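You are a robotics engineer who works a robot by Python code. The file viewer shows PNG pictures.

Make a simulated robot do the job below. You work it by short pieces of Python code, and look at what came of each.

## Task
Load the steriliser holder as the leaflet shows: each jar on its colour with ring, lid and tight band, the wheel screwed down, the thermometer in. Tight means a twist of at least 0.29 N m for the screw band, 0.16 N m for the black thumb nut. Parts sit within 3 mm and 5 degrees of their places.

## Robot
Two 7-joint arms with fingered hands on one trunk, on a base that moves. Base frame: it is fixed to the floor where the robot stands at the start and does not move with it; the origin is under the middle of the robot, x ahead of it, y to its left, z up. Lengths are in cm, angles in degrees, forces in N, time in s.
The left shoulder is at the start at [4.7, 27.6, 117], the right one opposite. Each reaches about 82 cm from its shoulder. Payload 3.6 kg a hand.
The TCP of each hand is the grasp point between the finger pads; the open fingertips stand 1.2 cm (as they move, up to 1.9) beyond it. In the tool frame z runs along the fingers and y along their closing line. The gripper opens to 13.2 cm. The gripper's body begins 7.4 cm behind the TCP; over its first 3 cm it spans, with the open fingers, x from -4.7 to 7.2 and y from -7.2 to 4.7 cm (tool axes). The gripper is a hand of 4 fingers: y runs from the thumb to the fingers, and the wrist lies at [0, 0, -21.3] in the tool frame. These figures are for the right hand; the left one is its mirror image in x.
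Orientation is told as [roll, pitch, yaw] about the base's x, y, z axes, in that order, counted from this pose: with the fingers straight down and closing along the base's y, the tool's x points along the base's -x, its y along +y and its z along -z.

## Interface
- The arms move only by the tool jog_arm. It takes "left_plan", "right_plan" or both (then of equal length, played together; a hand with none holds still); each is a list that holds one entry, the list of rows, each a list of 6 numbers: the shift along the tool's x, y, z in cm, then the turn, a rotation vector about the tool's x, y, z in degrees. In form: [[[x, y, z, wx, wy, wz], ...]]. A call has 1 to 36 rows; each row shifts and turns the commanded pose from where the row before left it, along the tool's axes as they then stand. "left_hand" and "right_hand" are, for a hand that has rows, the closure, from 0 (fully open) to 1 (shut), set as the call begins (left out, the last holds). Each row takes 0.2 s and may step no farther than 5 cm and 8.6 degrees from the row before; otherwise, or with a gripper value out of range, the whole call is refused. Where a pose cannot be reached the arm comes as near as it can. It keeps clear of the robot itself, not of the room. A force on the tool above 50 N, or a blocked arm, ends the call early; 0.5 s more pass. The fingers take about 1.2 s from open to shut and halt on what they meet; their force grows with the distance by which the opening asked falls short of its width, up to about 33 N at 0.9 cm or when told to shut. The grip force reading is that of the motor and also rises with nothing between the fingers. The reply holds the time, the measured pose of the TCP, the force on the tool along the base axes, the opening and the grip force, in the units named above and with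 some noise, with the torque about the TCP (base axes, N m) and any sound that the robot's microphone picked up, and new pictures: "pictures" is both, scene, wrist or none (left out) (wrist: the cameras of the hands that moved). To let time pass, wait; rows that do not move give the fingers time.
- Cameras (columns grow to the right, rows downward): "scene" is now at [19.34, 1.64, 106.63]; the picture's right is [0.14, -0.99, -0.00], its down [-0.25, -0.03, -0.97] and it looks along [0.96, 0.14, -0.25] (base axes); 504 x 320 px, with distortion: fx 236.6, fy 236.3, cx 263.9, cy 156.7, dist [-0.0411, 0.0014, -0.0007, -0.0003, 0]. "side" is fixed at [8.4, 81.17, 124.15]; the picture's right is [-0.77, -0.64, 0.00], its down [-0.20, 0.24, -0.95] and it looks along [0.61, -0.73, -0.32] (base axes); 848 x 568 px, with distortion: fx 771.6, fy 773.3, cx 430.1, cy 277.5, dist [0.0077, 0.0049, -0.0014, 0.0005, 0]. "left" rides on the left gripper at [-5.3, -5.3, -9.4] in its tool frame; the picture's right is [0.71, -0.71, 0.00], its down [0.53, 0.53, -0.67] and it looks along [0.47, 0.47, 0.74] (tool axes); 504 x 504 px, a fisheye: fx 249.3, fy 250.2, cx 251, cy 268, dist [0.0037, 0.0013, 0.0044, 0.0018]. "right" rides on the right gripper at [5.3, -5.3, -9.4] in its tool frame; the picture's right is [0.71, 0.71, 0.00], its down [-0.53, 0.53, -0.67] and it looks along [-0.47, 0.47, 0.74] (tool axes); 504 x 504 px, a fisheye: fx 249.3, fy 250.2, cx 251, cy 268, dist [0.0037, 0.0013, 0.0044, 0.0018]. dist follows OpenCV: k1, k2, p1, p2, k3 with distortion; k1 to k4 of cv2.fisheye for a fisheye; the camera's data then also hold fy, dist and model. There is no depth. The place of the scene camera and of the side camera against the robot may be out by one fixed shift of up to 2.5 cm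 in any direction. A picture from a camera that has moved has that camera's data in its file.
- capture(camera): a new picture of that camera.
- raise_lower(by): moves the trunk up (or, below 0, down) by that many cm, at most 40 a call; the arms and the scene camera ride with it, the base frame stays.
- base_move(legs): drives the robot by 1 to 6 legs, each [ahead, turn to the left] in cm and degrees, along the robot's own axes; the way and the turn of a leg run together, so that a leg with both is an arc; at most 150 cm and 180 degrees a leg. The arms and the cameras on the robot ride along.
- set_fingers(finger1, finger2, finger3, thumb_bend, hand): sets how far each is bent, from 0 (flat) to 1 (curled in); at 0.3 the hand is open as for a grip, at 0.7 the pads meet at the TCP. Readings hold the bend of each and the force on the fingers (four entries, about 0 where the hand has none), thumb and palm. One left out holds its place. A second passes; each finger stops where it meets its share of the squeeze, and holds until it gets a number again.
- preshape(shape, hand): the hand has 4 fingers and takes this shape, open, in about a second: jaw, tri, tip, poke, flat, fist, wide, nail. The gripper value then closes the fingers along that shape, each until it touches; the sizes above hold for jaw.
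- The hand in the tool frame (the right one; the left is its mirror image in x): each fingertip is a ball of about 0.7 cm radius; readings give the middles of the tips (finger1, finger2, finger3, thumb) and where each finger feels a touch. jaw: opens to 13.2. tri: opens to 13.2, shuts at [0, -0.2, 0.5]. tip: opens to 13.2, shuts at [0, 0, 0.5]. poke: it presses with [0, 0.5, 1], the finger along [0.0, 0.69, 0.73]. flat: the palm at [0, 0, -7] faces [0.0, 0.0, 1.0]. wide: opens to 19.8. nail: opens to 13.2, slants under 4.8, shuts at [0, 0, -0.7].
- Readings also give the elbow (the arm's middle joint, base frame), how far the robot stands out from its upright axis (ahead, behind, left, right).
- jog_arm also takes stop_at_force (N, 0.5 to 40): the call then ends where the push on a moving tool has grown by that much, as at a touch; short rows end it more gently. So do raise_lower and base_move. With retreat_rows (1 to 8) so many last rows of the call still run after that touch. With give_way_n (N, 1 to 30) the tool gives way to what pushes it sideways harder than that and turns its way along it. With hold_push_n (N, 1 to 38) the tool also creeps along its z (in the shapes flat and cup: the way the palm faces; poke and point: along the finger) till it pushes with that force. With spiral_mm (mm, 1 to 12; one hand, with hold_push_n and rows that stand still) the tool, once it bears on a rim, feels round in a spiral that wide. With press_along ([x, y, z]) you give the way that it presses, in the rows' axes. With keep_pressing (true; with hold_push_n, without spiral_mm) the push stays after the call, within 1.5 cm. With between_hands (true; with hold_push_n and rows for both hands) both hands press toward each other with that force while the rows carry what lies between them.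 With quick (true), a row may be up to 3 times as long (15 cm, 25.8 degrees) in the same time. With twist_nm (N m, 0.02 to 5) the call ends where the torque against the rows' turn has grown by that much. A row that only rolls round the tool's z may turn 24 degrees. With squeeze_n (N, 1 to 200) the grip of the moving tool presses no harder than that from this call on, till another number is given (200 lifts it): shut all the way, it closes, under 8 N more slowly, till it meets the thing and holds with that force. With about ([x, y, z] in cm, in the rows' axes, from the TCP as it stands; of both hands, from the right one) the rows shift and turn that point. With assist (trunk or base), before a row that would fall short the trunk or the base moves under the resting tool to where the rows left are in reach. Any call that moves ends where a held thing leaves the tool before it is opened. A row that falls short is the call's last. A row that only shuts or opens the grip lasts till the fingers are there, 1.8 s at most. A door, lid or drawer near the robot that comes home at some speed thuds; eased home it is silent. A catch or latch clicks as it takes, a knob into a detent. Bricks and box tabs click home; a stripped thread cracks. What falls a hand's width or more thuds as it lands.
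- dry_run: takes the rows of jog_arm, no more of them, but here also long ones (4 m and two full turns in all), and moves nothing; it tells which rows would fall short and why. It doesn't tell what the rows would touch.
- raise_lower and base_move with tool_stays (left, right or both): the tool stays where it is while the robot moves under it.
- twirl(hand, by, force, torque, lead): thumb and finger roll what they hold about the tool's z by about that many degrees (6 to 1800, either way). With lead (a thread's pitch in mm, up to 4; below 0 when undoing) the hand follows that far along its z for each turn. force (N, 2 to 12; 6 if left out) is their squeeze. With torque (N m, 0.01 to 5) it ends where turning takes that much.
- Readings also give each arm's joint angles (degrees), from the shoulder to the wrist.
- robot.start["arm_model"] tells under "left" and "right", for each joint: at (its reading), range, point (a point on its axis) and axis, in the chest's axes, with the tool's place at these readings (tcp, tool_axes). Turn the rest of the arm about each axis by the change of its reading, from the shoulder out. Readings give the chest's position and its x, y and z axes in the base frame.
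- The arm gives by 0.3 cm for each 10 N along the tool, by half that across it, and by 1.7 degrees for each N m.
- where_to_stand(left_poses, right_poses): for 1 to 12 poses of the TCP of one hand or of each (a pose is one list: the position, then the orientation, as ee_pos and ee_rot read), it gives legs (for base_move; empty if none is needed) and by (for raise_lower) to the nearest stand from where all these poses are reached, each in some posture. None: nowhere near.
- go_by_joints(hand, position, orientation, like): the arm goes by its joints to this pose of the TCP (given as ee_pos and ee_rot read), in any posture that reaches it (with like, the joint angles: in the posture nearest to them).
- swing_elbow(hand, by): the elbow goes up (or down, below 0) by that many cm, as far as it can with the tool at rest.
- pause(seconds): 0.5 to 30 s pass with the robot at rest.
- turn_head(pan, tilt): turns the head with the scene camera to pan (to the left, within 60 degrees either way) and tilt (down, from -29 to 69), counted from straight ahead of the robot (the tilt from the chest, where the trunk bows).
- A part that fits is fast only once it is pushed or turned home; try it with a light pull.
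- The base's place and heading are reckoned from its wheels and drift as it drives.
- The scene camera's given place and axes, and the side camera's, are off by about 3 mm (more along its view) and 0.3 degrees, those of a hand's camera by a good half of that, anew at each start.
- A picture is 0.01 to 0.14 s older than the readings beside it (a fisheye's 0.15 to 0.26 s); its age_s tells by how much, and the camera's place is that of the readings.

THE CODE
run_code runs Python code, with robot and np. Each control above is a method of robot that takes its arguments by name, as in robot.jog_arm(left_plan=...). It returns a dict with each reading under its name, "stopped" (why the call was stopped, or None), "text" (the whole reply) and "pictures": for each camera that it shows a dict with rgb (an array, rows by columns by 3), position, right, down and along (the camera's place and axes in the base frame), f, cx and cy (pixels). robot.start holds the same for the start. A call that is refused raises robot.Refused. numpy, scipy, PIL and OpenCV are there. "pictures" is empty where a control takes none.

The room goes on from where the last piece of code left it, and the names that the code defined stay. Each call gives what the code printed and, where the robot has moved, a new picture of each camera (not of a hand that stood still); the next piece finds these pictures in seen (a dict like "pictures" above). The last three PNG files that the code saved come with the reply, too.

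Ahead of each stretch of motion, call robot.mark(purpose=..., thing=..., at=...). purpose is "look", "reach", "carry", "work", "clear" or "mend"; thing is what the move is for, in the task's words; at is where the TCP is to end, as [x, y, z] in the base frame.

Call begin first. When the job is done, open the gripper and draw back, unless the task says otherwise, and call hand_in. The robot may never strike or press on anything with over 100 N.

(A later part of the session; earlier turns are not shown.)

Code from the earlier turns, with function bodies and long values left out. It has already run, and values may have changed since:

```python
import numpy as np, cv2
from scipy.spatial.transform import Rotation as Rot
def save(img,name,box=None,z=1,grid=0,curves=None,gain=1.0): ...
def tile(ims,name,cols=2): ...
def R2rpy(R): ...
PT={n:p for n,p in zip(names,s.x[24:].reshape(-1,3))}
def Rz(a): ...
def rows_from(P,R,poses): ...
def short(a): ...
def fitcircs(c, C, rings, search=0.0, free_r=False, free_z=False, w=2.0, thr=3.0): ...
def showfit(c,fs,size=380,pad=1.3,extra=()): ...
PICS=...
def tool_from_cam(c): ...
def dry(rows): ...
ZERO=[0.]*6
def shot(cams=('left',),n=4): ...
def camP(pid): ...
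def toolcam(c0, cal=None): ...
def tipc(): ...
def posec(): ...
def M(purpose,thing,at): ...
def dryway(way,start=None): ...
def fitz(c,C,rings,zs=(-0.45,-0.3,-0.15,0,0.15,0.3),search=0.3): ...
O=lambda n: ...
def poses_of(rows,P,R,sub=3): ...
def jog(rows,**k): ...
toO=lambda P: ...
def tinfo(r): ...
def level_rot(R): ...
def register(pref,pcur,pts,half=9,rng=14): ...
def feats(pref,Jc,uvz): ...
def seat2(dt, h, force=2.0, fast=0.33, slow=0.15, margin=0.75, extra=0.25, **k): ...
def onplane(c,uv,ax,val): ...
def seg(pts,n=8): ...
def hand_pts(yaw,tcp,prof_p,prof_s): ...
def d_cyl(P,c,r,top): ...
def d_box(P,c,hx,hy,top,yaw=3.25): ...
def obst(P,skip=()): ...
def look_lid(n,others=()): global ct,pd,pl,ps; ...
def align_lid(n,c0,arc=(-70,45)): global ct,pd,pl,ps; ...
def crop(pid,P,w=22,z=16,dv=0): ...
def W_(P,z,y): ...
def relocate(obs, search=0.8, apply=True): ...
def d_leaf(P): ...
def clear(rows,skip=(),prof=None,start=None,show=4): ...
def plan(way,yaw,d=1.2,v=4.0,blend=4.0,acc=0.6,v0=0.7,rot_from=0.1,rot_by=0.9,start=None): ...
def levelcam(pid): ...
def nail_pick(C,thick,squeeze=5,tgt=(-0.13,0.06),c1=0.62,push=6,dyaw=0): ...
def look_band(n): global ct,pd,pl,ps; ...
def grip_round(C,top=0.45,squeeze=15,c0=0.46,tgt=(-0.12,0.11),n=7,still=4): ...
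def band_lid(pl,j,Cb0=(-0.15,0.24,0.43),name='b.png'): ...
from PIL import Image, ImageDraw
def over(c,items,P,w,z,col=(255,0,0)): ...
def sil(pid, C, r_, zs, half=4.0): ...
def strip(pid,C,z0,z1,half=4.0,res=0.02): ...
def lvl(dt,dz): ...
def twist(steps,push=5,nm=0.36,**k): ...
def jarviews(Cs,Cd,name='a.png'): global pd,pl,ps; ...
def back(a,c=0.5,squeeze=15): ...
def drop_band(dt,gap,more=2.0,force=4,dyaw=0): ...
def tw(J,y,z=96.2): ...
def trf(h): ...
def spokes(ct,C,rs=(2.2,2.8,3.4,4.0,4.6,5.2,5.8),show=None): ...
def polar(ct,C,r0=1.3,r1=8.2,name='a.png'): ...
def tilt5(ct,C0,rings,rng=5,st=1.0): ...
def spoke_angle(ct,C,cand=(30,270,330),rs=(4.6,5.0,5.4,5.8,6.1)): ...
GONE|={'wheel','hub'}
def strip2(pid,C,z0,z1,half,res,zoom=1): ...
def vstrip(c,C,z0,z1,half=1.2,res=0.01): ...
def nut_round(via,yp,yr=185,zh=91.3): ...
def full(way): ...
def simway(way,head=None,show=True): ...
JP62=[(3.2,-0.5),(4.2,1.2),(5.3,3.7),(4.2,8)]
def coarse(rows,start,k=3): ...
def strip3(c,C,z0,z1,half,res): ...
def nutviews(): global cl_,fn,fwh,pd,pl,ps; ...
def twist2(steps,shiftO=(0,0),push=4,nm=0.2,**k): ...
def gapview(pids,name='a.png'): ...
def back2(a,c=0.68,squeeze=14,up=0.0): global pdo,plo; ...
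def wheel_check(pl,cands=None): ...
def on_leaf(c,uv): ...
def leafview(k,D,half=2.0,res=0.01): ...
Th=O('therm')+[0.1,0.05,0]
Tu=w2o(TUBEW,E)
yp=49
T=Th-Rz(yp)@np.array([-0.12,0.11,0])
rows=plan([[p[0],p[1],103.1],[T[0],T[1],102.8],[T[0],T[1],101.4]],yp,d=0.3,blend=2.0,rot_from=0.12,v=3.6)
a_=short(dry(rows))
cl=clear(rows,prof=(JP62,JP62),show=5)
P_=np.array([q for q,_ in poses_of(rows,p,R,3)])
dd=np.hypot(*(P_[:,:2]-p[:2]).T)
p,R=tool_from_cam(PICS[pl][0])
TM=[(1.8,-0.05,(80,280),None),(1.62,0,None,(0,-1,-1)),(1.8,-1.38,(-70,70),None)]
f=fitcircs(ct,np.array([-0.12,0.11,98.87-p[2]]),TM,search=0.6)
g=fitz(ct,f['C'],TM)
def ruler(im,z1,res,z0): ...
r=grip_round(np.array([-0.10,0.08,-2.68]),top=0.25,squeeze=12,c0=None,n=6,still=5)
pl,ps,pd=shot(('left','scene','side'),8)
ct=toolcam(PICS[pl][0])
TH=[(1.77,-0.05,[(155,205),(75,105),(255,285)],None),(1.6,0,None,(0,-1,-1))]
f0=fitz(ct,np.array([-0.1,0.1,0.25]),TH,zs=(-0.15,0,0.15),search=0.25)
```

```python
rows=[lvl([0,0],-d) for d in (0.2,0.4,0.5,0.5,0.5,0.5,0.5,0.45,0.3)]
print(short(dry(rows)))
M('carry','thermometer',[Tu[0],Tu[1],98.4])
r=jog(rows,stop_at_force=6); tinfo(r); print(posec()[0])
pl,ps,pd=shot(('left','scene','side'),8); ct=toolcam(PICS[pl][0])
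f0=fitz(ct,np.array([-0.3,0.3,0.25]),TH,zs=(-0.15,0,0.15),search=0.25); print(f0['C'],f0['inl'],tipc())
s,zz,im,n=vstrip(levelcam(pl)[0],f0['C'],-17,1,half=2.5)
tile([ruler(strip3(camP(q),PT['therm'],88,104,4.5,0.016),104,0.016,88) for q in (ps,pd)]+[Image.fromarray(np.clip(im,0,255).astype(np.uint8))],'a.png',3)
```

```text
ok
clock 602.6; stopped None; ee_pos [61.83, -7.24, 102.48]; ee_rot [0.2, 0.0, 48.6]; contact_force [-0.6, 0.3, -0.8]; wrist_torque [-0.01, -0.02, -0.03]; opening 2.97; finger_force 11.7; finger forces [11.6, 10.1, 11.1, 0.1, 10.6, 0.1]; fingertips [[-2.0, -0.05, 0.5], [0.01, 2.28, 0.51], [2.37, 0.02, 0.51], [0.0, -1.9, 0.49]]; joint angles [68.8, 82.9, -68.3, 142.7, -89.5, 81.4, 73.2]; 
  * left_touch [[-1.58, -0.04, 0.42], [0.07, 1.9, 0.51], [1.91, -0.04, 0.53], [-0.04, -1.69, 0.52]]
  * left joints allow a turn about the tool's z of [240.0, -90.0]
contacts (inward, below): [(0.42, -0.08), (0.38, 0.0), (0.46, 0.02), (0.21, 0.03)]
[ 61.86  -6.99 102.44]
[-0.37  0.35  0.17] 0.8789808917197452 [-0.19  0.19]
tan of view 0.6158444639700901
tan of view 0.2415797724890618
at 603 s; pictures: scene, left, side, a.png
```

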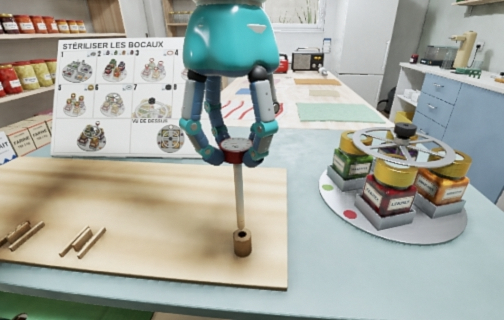

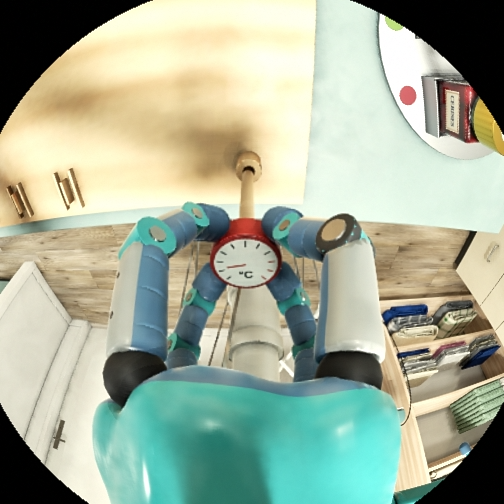

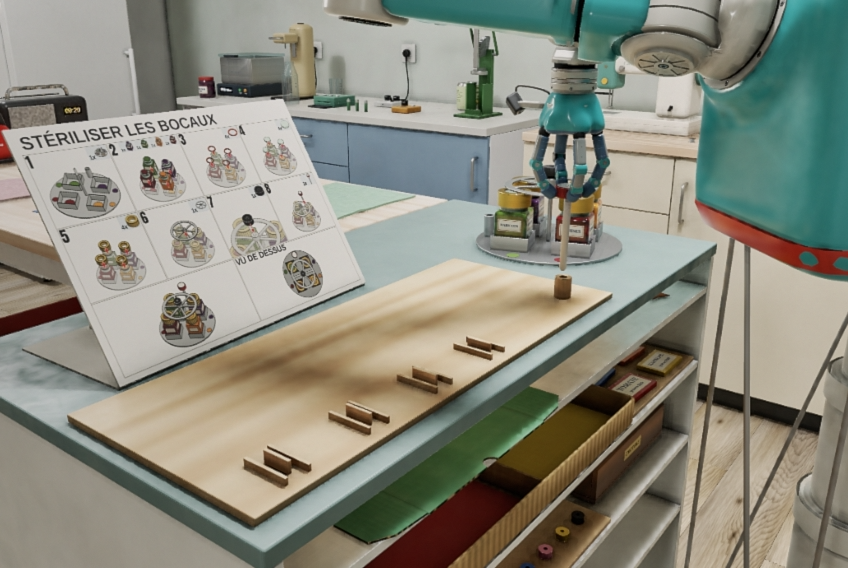

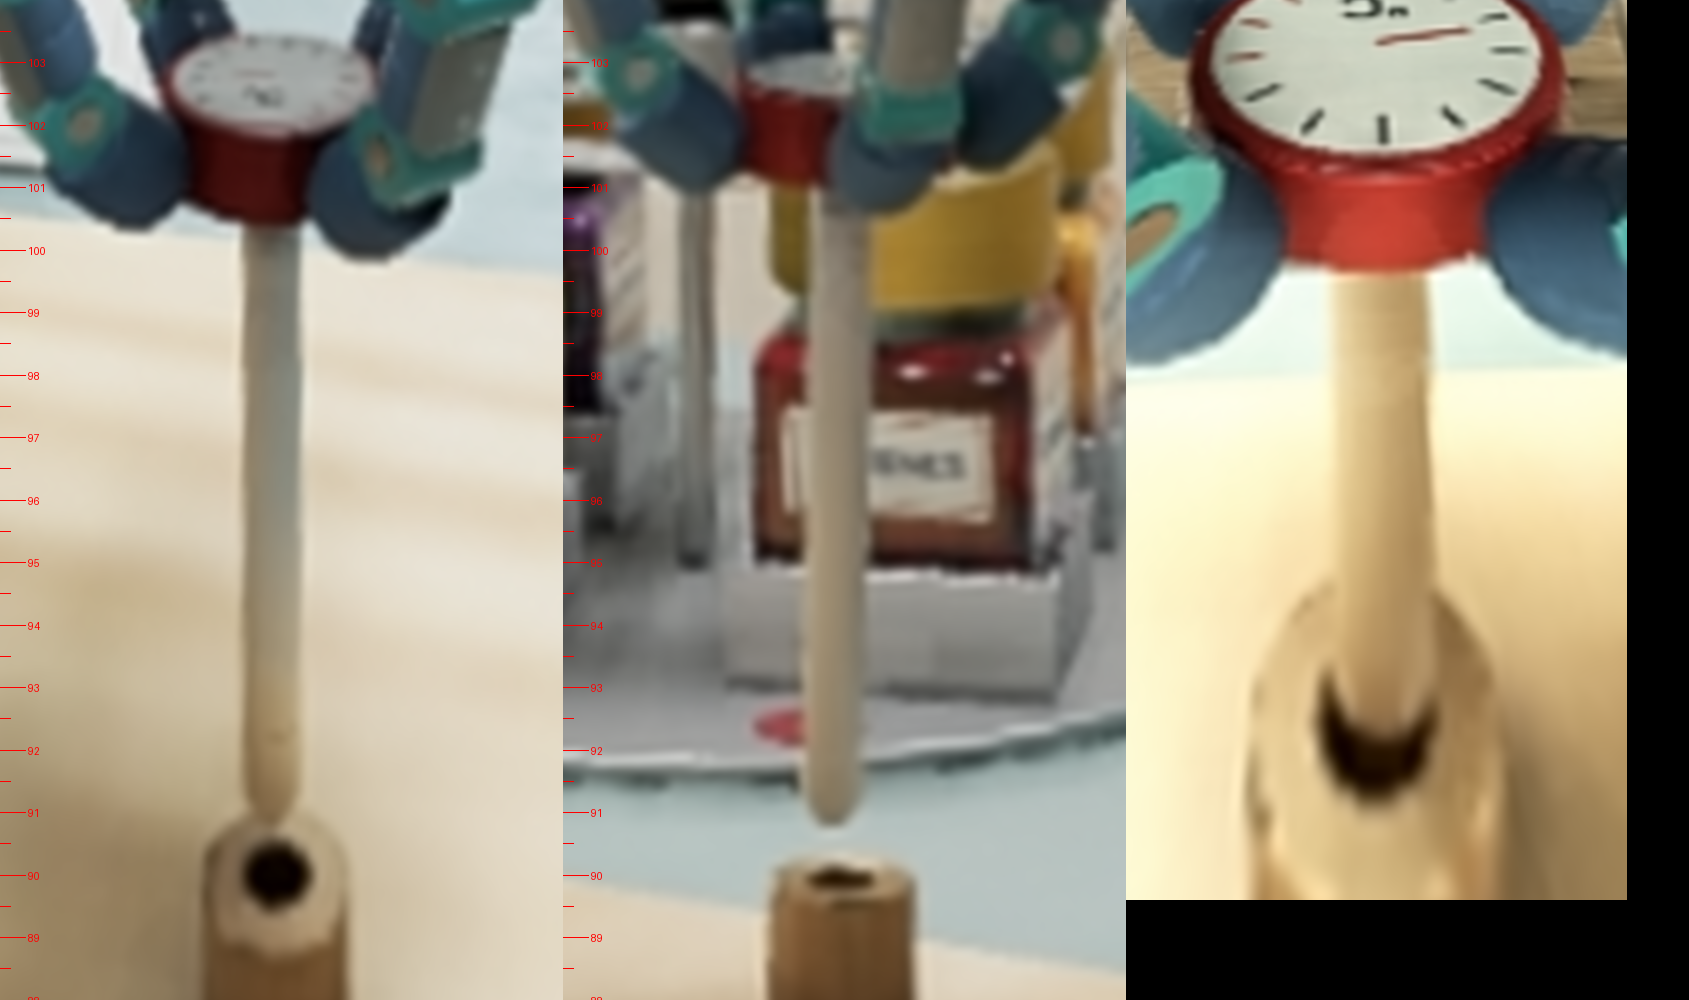

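```python
yw=67.5; T=np.r_[Tu[:2],0]-Rz(yw)@np.array([-0.25,0.25,0])
p,R=posec()
rows=plan([[72,-8.5,103.4],[86,-13.5,103.6],[90.7,-20,103.6],[T[0],T[1],103.25]],yw,d=0,blend=4,rot_from=0.1,v=3.2,acc=0.5,v0=0.5)
a_=short(dry(rows)); P_=np.array([q for q,_ in poses_of(rows,p,R,3)])
dist={n:round(np.hypot(*(P_[:,:2]-O(n)[:2]).T).min(),1) for n in ('Jg','Jr','Jp','rod')}
end=poses_of(rows,p,R,1)[-1]
print(T,len(rows),a_,dist,'lowest z',P_[:,2].min(),np.round(np.linalg.norm(np.array(rows)[:,:3],axis=1),1),short(dry(rows+[[0,0,2.6,0,0,0]]*2)))
assert a_=='ok' and dist['Jg']>6.5 and dist['rod']>10
r=jog(rows); GONE.add('therm'); tinfo(r); print(posec()[0],R2rpy(posec()[1]))
pl,ps,pd=shot(('left','scene','side'),10)
cl_,Tl=levelcam(pl); p,R=tool_from_cam(PICS[pl][0])
s,zz,im,n=vstrip(cl_,np.array([-0.3,0.3,0]),-17,1,half=2.5)
tile([ruler(strip3(camP(q),PT['tube'],88,104,4.5,0.016),104,0.016,88) for q in (ps,pd)]+[Image.fromarray(np.clip(im,0,255).astype(np.uint8))],'a.png',3)
save(camP(pl),'b.png',(215,135,285,225),12)
```

```text
[ 89.78 -26.42   0.  ] 17 ok {'Jg': np.float64(7.8), 'Jr': np.float64(17.1), 'Jp': np.float64(8.1), 'rod': np.float64(11.3)} lowest z 102.46367984398553 [0.7 1.2 1.7 2.2 2.7 3.1 3.2 3.2 3.2 3.2 3.2 3.1 2.6 2.2 1.7 1.2 0.7] ok
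clock 606.5; stopped None; ee_pos [89.76, -26.51, 103.45]; ee_rot [-0.3, 0.1, 67.5]; contact_force [0.6, 0.1, -0.4]; wrist_torque [0.02, 0.01, -0.01]; opening 3.01; finger_force 12.0; finger forces [11.2, 10.6, 11.0, 0.0, 11.5, 0.0]; fingertips [[-2.0, -0.05, 0.5], [0.02, 2.27, 0.41], [2.37, 0.02, 0.51], [0.0, -1.9, 0.49]]; joint angles [83.9, 38.7, -72.3, 39.4, -89.4, 89.5, 34.0]; 
  * left_touch [[-1.58, -0.03, 0.54], [-0.01, 1.88, 0.37], [1.9, 0.04, 0.47], [-0.05, -1.69, 0.56]]
  * left joints allow a turn about the tool's z of [200.0, -140.0]
contacts (inward, below): [(0.42, 0.04), (0.39, -0.04), (0.47, -0.04), (0.21, 0.07)]
[ 89.74 -26.47 103.6 ] [-0.18  0.13 67.68]
tan of view 0.42762376910102984
tan of view 0.24575778815510854
at 606 s; pictures: scene, left, side, a.png, b.png
```

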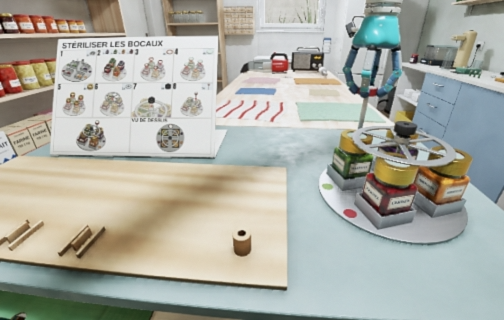

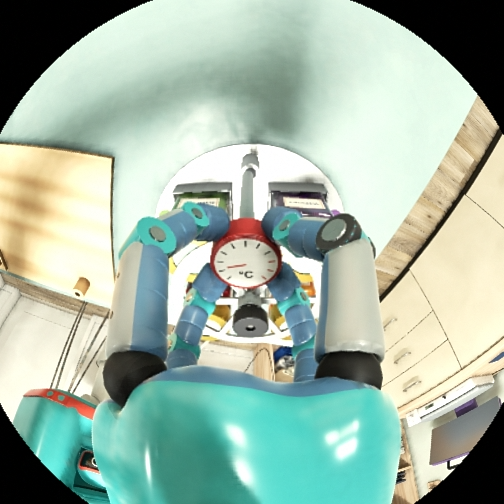

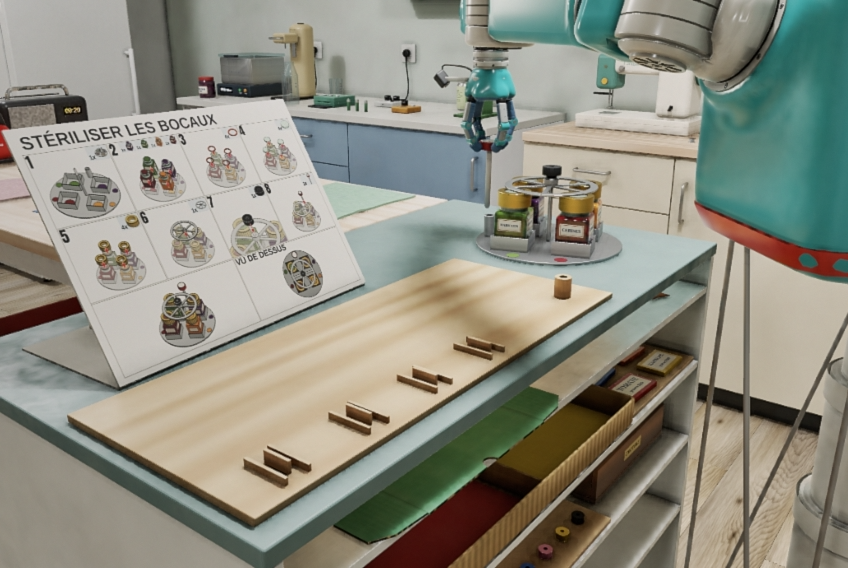

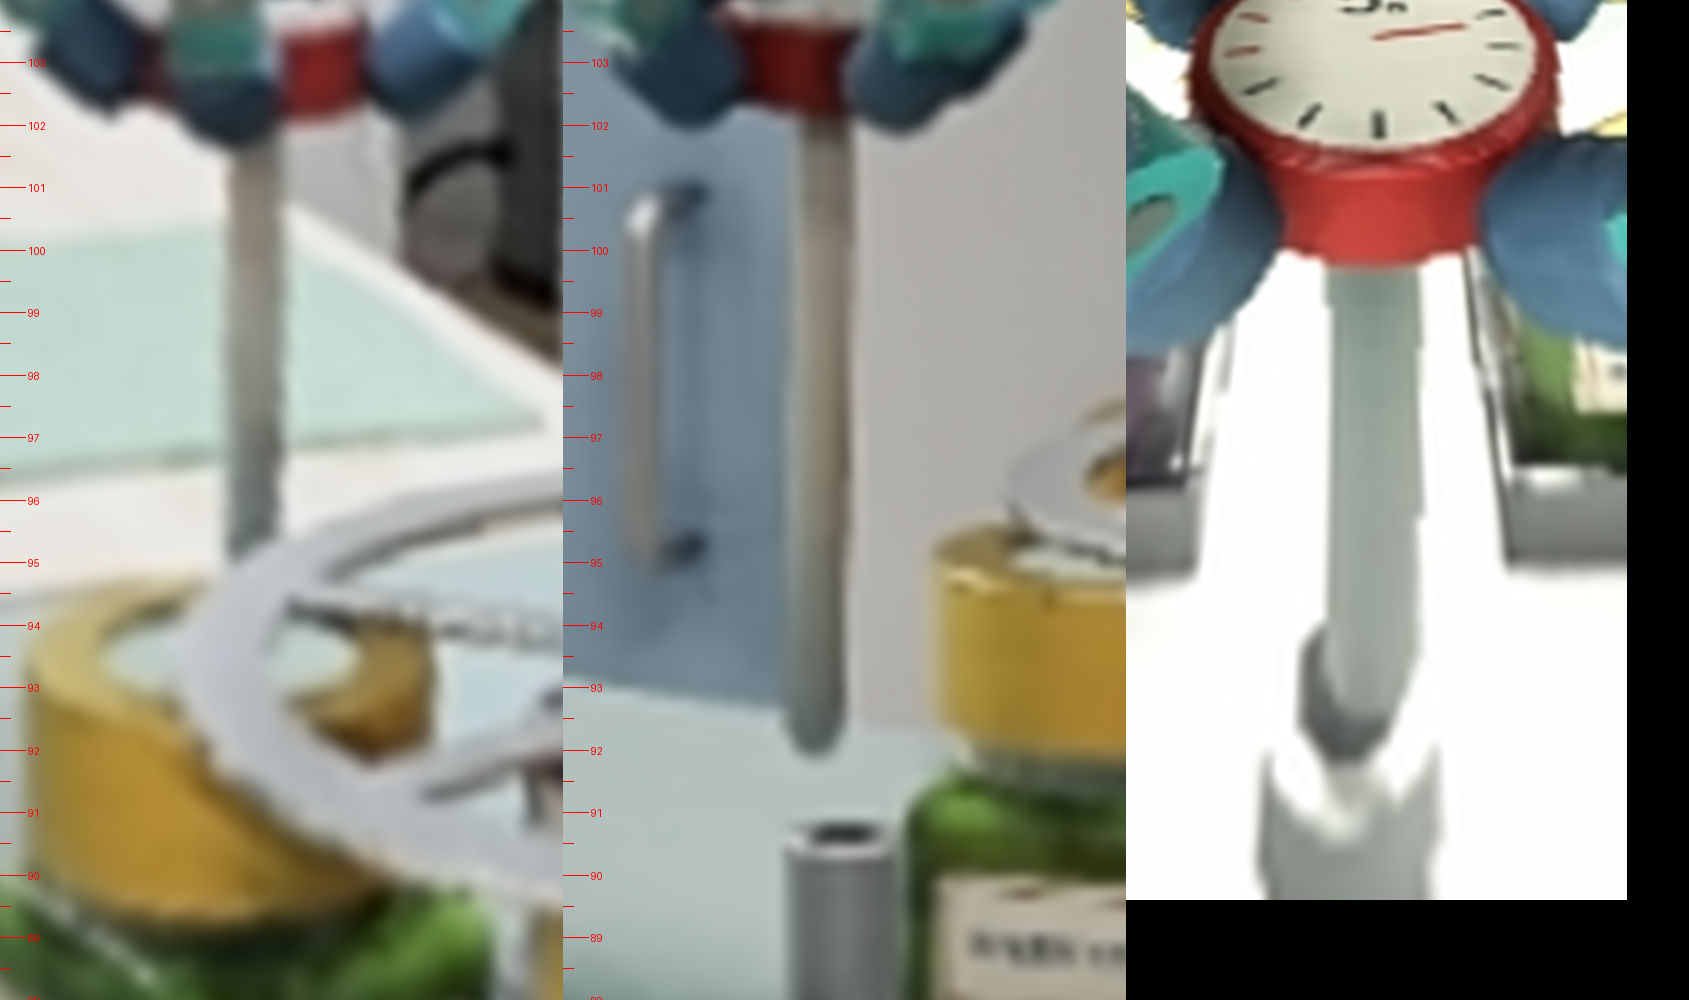

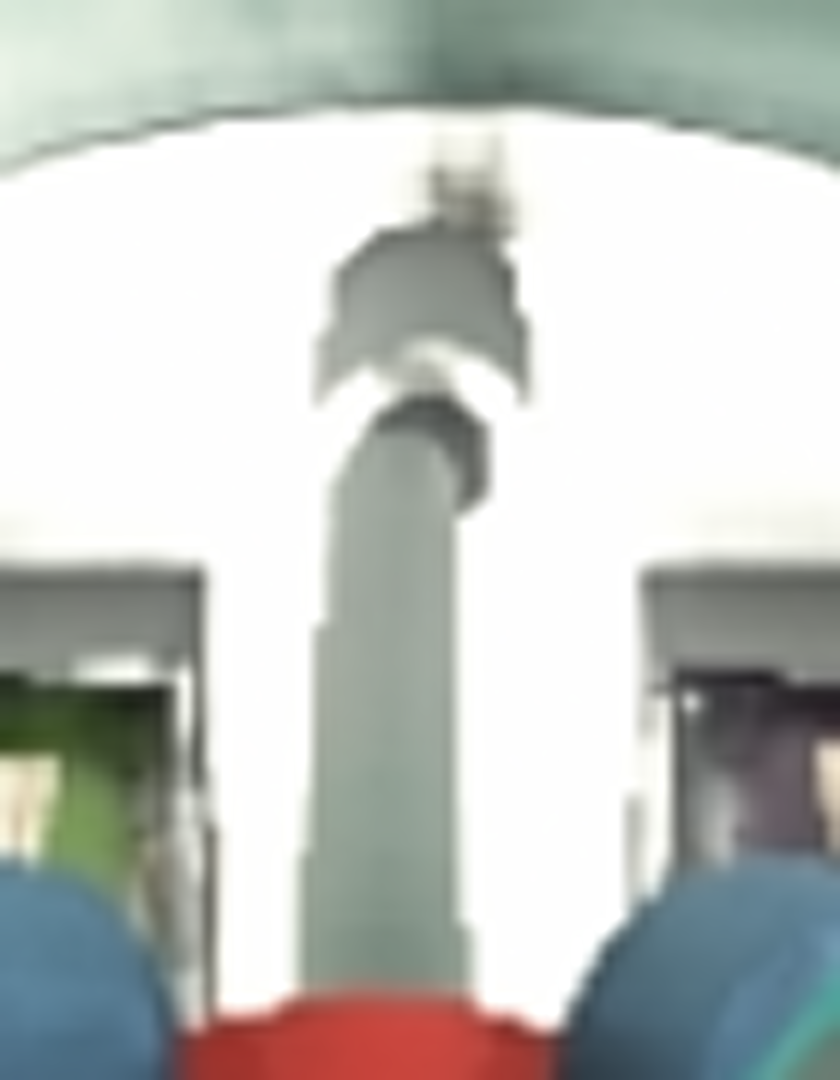

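```python
p,R=posec(); wO=np.array([-0.44,1.06,0]); dO=np.array([-0.05,-0.27,0])
poses=[]; P=p.copy(); Rr=R.copy()
for a,dz in zip([0.4,0.4,0.2,0]+[0]*19,[0.15,0.28,0.3,0.25]+[0.2]*4+[0.32]*8+[0.17]*7):
    P=P+dO*a-[0,0,dz]; Rr=Rot.from_rotvec(wO*a,degrees=True).as_matrix()@Rr; poses.append((P.copy(),Rr.copy()))
rows=rows_from(p,R,poses); print(len(rows),short(dry(rows)),p[2]-P[2])
r=jog(rows,stop_at_force=3); tinfo(r); print(posec()[0],posec()[0]-p,R2rpy(posec()[1]))
def thviews():
    global pl,ps,pd
    pl,ps,pd=shot(('left','scene','side'),10); cl_,Tl=levelcam(pl)
    s,zz,im,n=vstrip(cl_,np.array([-0.3,0.3,0]),-15,3,half=2.5)
    tile([ruler(strip3(camP(q),PT['tube'],86,102,4.5,0.016),102,0.016,86) for q in (ps,pd)]+[Image.fromarray(np.clip(im,0,255).astype(np.uint8))],'a.png',3)
thviews()
```

```text
23 ok 5.529999999999973
clock 611.9; stopped stopped in row 23 (left hand): the force on the tool changed by as much as was asked; the commanded pose now lies on the row's line, as far along as the tool got; ee_pos [89.67, -26.65, 98.27]; ee_rot [0.2, 0.9, 67.6]; contact_force [0.3, 0.2, -0.8]; wrist_torque [0.01, 0.01, 0.0]; opening 2.99; finger_force 12.1; finger forces [11.0, 10.2, 11.5, 0.0, 11.6, 0.0]; fingertips [[-2.0, -0.05, 0.5], [0.02, 2.27, 0.41], [2.37, 0.02, 0.51], [0.0, -1.9, 0.49]]; joint angles [79.7, 35.9, -72.7, 36.4, -89.7, 84.7, 32.5]; 
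  * left_touch [[-1.67, -0.03, 0.58], [-0.09, 1.9, 0.4], [1.86, 0.01, 0.5], [-0.02, -1.53, 0.53]]
  * left joints allow a turn about the tool's z of [200.0, -140.0]
  * stopped in row 23 (left hand) the force on the tool changed by as much as was asked; the commanded pose now lies on the row's line, as far along as the tool got
contacts (inward, below): [(0.33, 0.08), (0.37, -0.01), (0.51, -0.01), (0.37, 0.04)]
[ 89.56 -26.7   98.22] [-0.18 -0.23 -5.37] [ 0.29  1.   67.56]
tan of view 0.42738705094456647
tan of view 0.24575778815510854
at 612 s; pictures: scene, left, side, a.png
```

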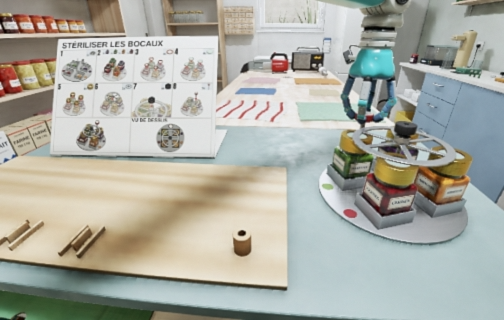

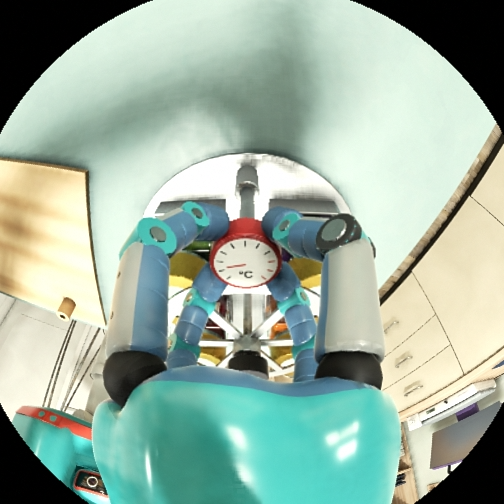

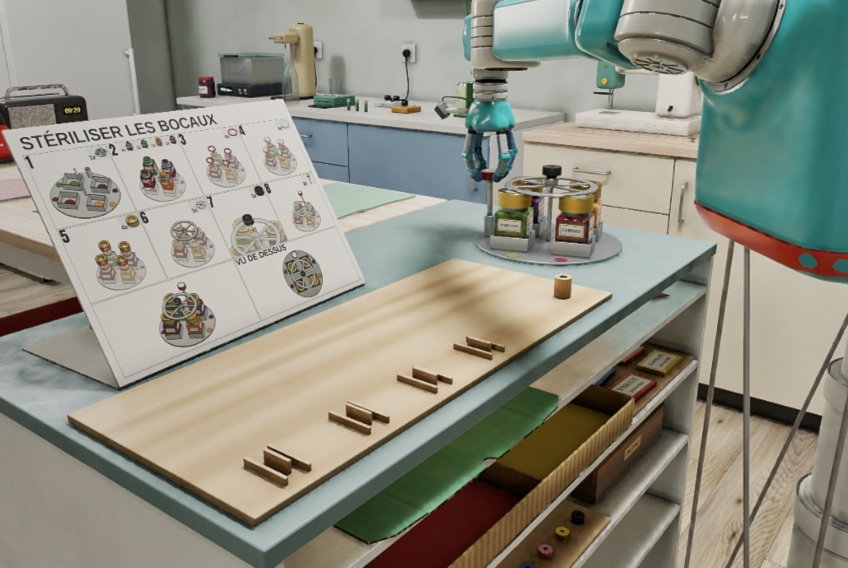

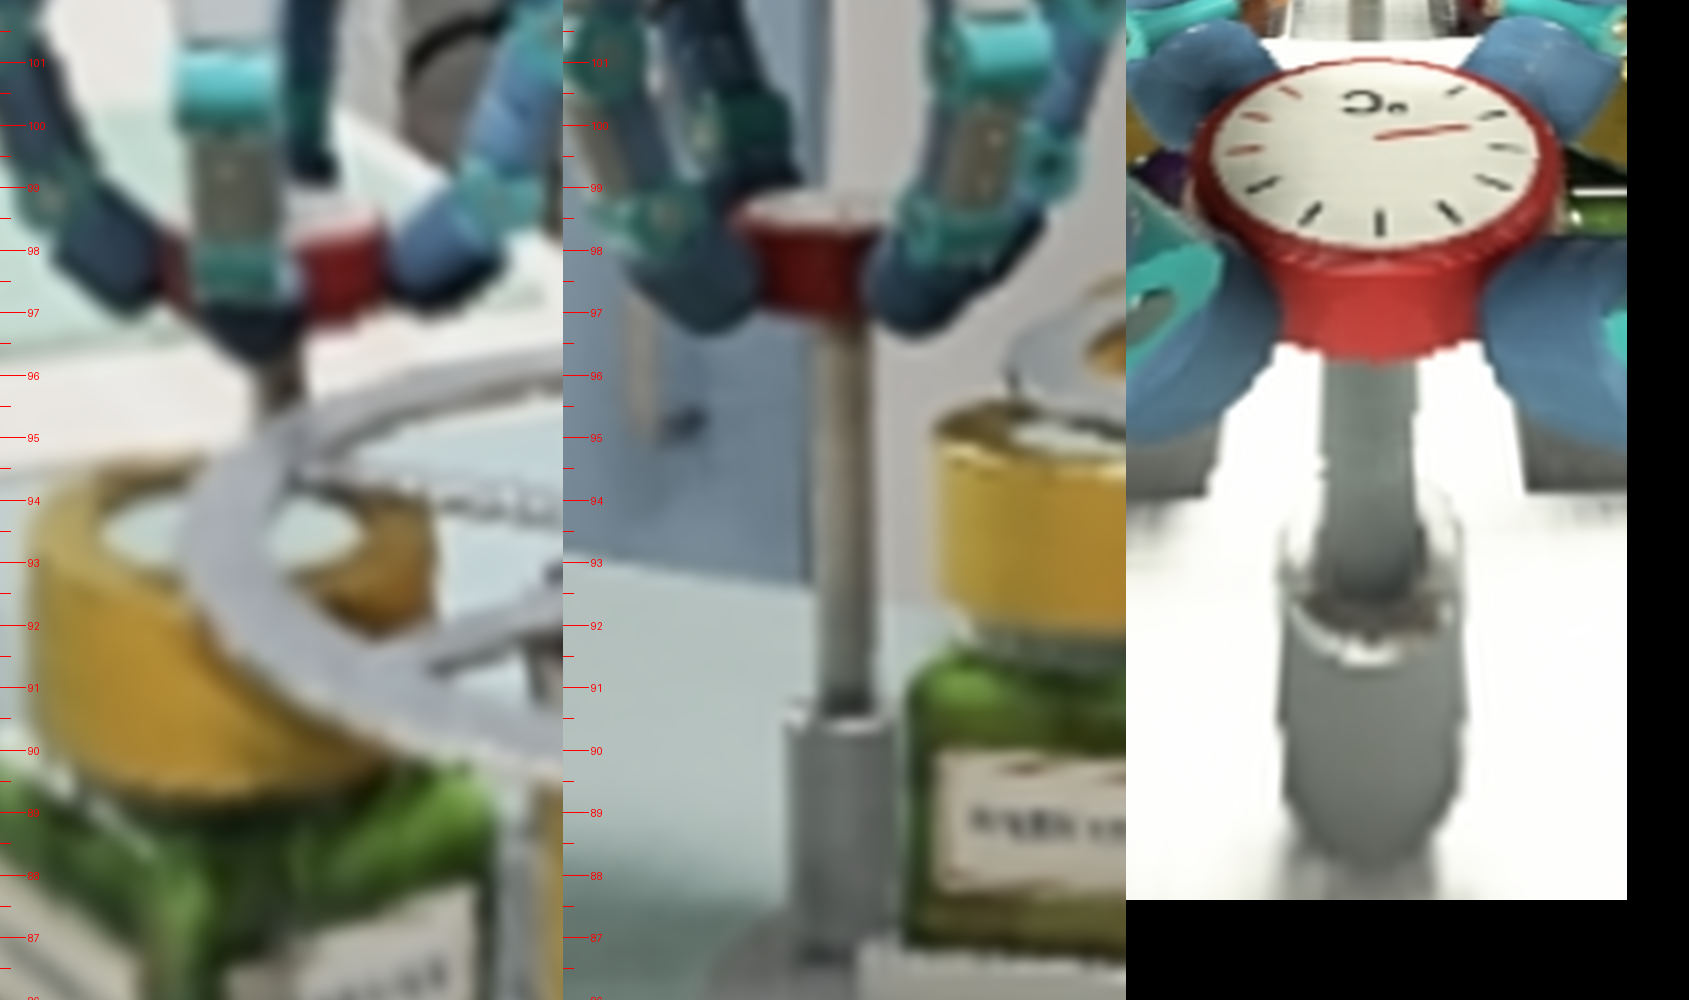

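```python
pdA=pd
M('work','thermometer',[89.6,-26.7,98.1])
r=jog([lvl([0,0],0.1)]*6,stop_at_force=9); tinfo(r)
pd=shot(('side',),10)
tile([ruler(strip3(camP(q),PT['tube'],95,101,3,0.008),101,0.008,95) for q in (pdA,pd)],'a.png',2)
```

```text
clock 613.6; stopped stopped in row 6 (left hand): the force on the tool changed by as much as was asked; the commanded pose now lies on the row's line, as far along as the tool got; ee_pos [89.59, -26.88, 98.17]; ee_rot [0.2, 1.0, 67.6]; contact_force [0.8, 0.6, 1.0]; wrist_torque [0.06, 0.01, 0.02]; opening 3.02; finger_force 12.3; finger forces [11.9, 11.0, 12.0, 0.0, 12.2, 0.0]; fingertips [[-2.0, -0.05, 0.5], [0.02, 2.27, 0.41], [2.37, 0.02, 0.51], [0.0, -1.9, 0.49]]; joint angles [79.8, 35.4, -72.7, 35.5, -89.7, 84.7, 32.0]; 
  * left_touch [[-1.64, 0.0, 0.6], [0.04, 1.85, 0.34], [1.93, -0.01, 0.47], [-0.03, -1.59, 0.55]]
  * left joints allow a turn about the tool's z of [200.0, -140.0]
  * stopped in row 6 (left hand) the force on the tool changed by as much as was asked; the commanded pose now lies on the row's line, as far along as the tool got
contacts (inward, below): [(0.36, 0.1), (0.42, -0.07), (0.44, -0.04), (0.31, 0.06)]
tan of view 0.24575778815510854
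tan of view 0.24575778815510854
at 614 s; pictures: scene, side, a.png
```

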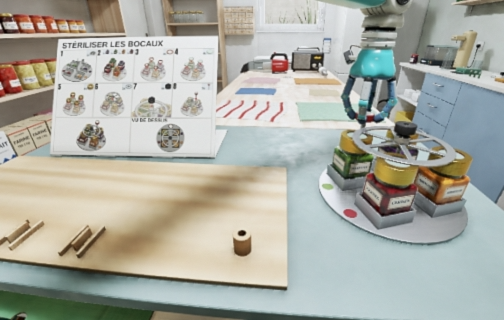

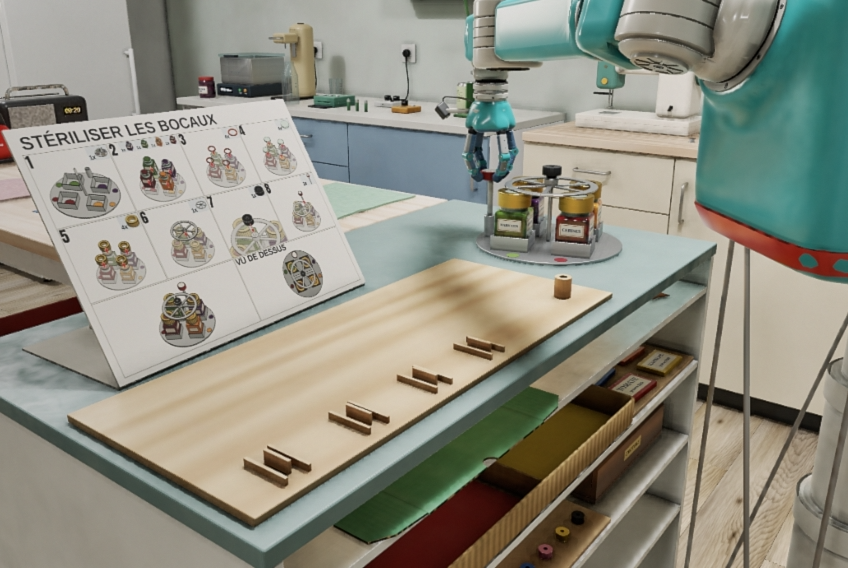

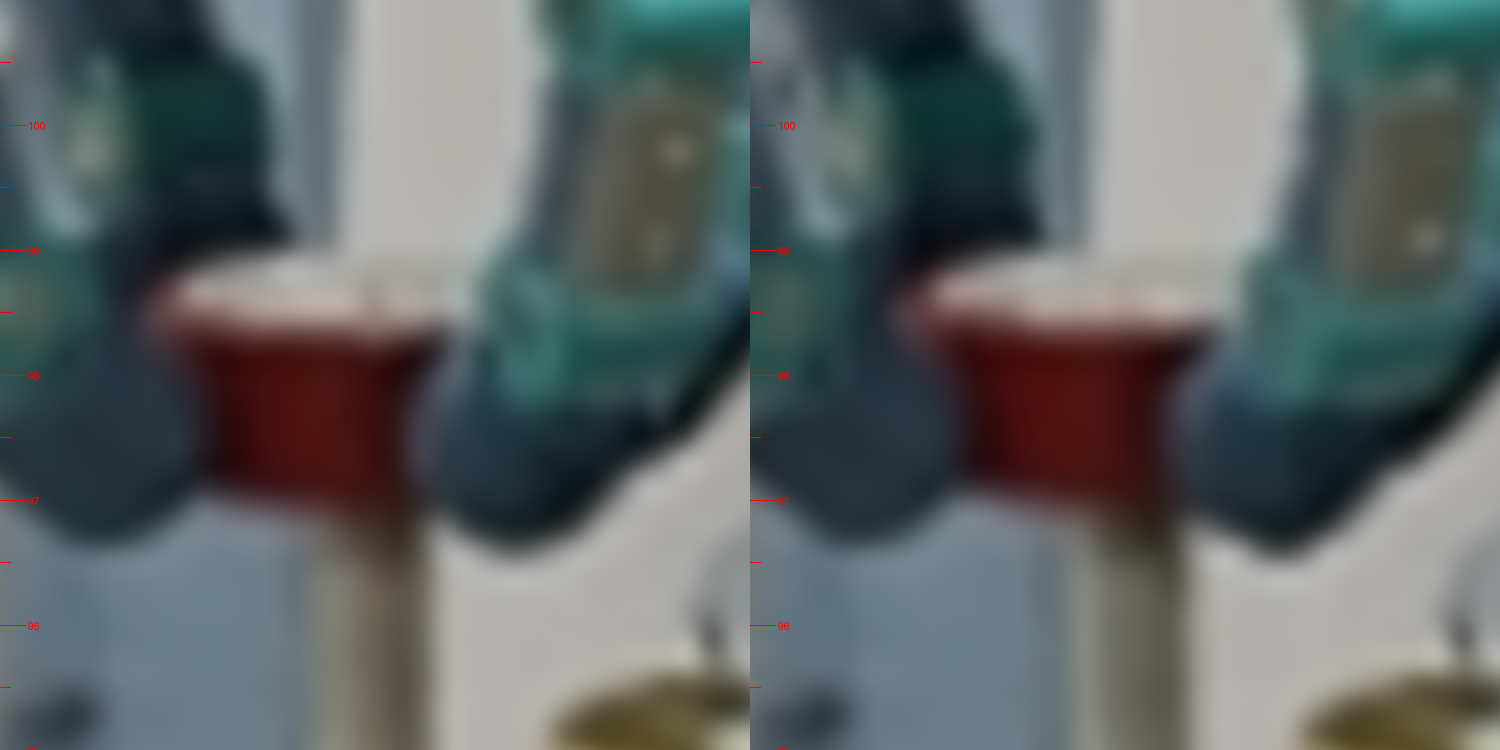

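```python
robot.mark(purpose='clear',thing='thermometer',at=[72.0,-6.0,110.0])
r=jog([ZERO],show=False,left_hand=0.645,squeeze_n=200); print('opened',r['clock'],r['left_opening'],r['left_finger forces'],r['left_contact_force'],r['left_fingertips'])
assert max(r['left_finger forces'])<0.8
p,R=posec()
rows=plan([[p[0],p[1],105.0]],67.6,d=0,blend=2,rot_from=0.5)
assert short(dry(rows))=='ok'
r=jog(rows)
pl,ps,pd=shot(('left','scene','side'),12)
tile([ruler(strip3(camP(q),PT['tube'],86,102,4.5,0.016),102,0.016,86) for q in (ps,pd)],'a.png',2)
save(camP(pl),'b.png',(110,110,390,390),5)
```

```text
opened 614.8 4.56 [0.1, 0.0, 0.1, 0.0, 0.0, 0.1] [0.1, -0.2, 0.6] [[-3.05, -0.07, 0.64], [-0.07, 2.99, 0.61], [3.02, 0.0, 0.52], [-0.06, -3.0, 0.55]]
clock 616.6; stopped None; ee_pos [89.65, -26.83, 105.07]; ee_rot [0.1, 0.0, 67.8]; contact_force [-0.9, 0.5, -0.4]; wrist_torque [-0.02, 0.04, 0.0]; opening 4.54; finger_force 0.0; finger forces [0.0, 0.1, 0.0, 0.0, 0.0, 0.0]; fingertips [[-3.05, -0.07, 0.64], [-0.07, 2.99, 0.61], [3.02, 0.0, 0.52], [-0.06, -3.0, 0.55]]; joint angles [85.8, 37.8, -72.4, 37.0, -88.7, 91.5, 33.2]; 
  * left joints allow a turn about the tool's z of [200.0, -140.0]
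tan of view 0.4274429766910033
tan of view 0.24575778815510863
at 617 s; pictures: scene, left, side, a.png, b.png
```

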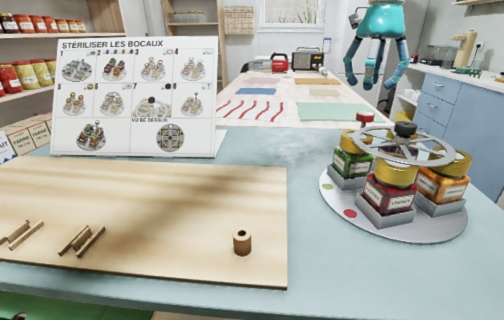

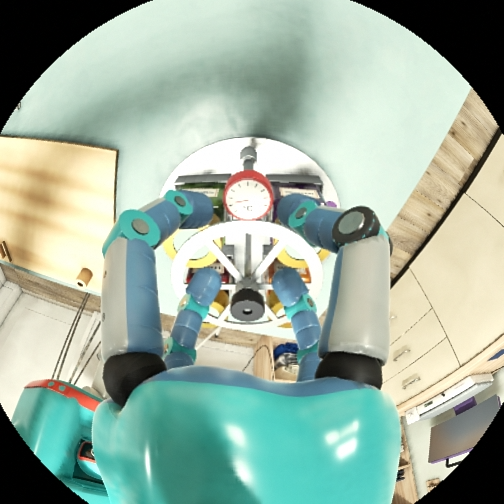

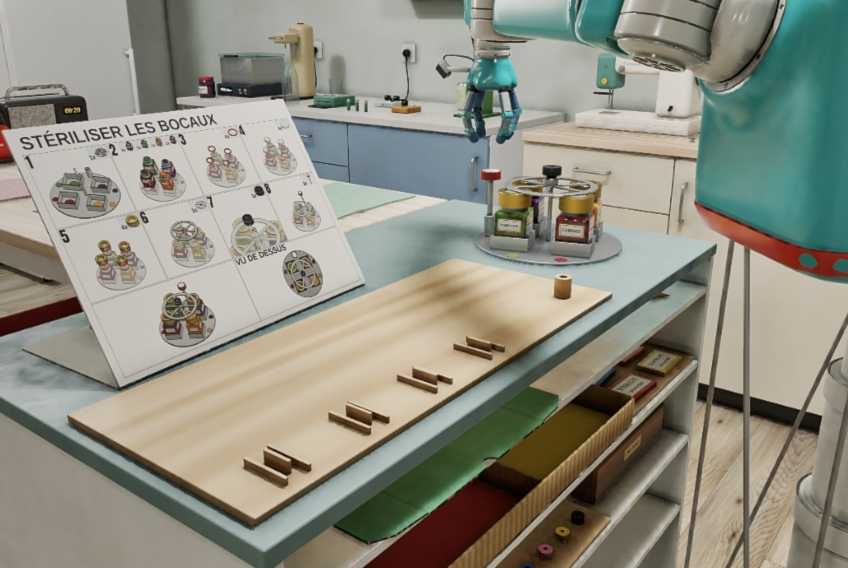

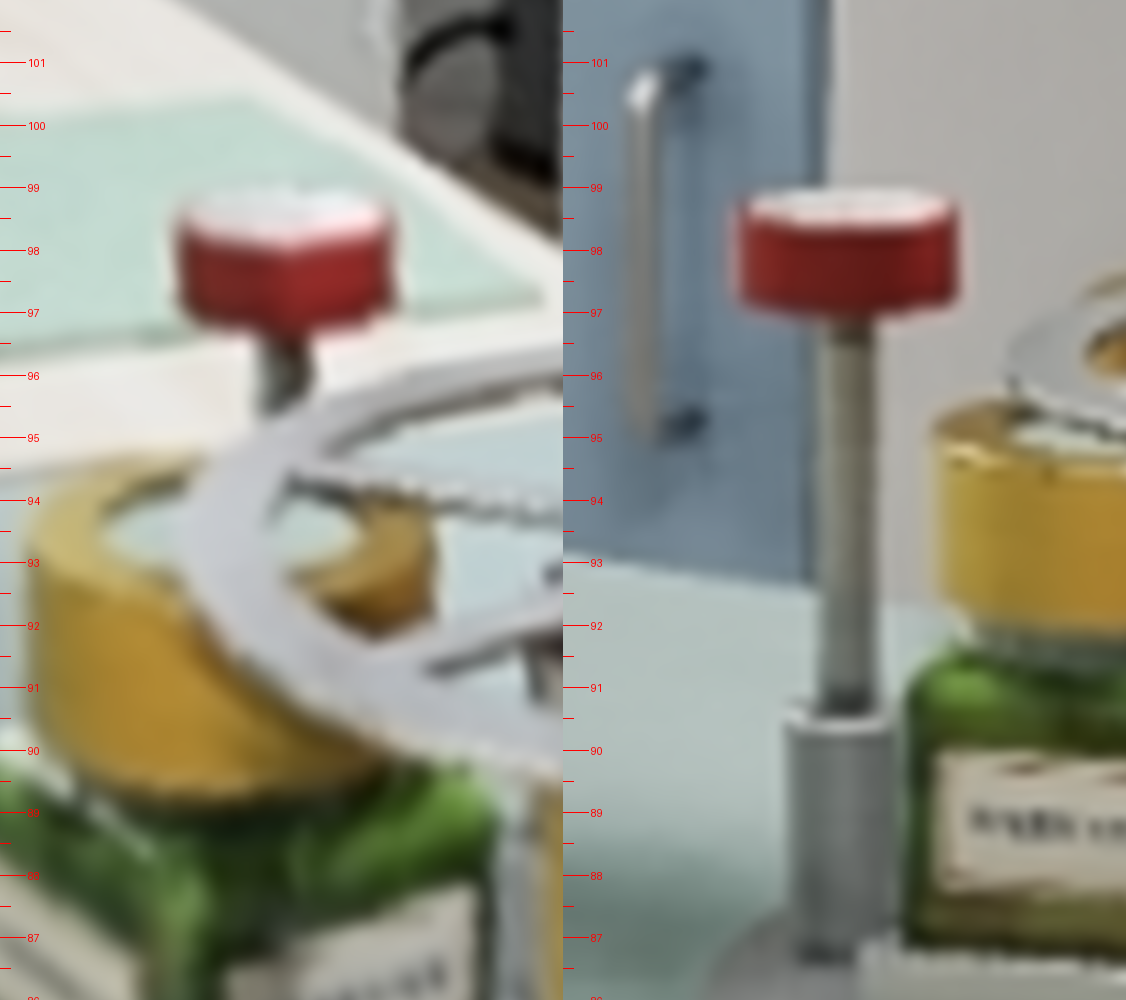

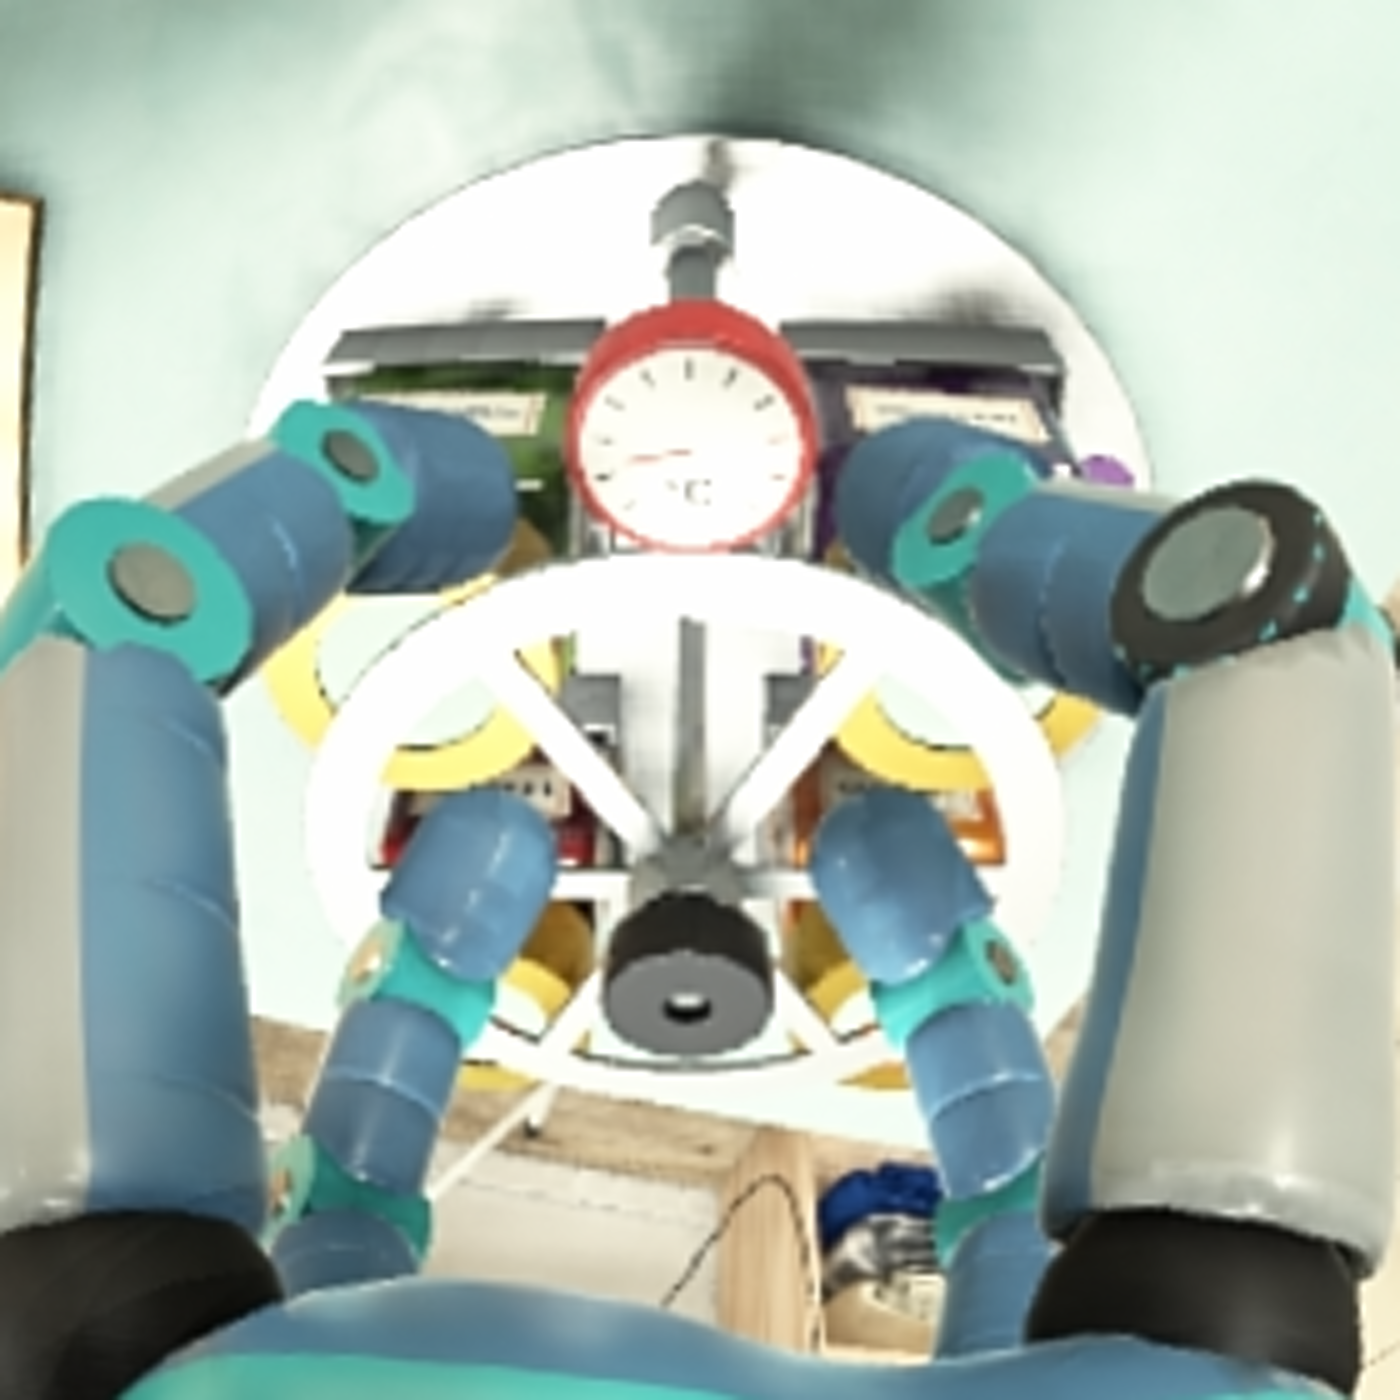

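```python
plF=pl
p,R=posec()
rows=plan([[86,-22,108.5],[72,-4,110]],67.6,d=0,blend=4,rot_from=0.1)
a_=short(dry(rows)); print(len(rows),a_); assert a_=='ok'
r=jog(rows,left_hand=0.0)
pl,ps,pd=shot(('left','scene','side'),12); pr=shot(('right',),8)
tile([save(camP(ps),None,(305,100,485,255),5),save(camP(pd),None,(462,150,632,275),6.2)],'a.png',2)
```

```text
13 ok
clock 619.6; stopped None; ee_pos [72.04, -3.94, 110.12]; ee_rot [0.0, 0.0, 67.3]; contact_force [1.0, 0.2, -0.2]; wrist_torque [0.02, 0.0, 0.02]; opening 13.11; finger_force 0.1; finger forces [0.0, 0.0, 0.1, 0.0, 0.0, 0.1]; fingertips [[-7.29, 0.0, 0.5], [0.04, 7.27, 0.45], [7.31, 0.03, 0.55], [-0.02, -7.34, 0.51]]; joint angles [72.2, 95.2, -61.8, 125.6, -75.6, 87.7, 64.6]; 
  * left joints allow a turn about the tool's z of [230.0, -100.0]
at 620 s; pictures: scene, left, side
```

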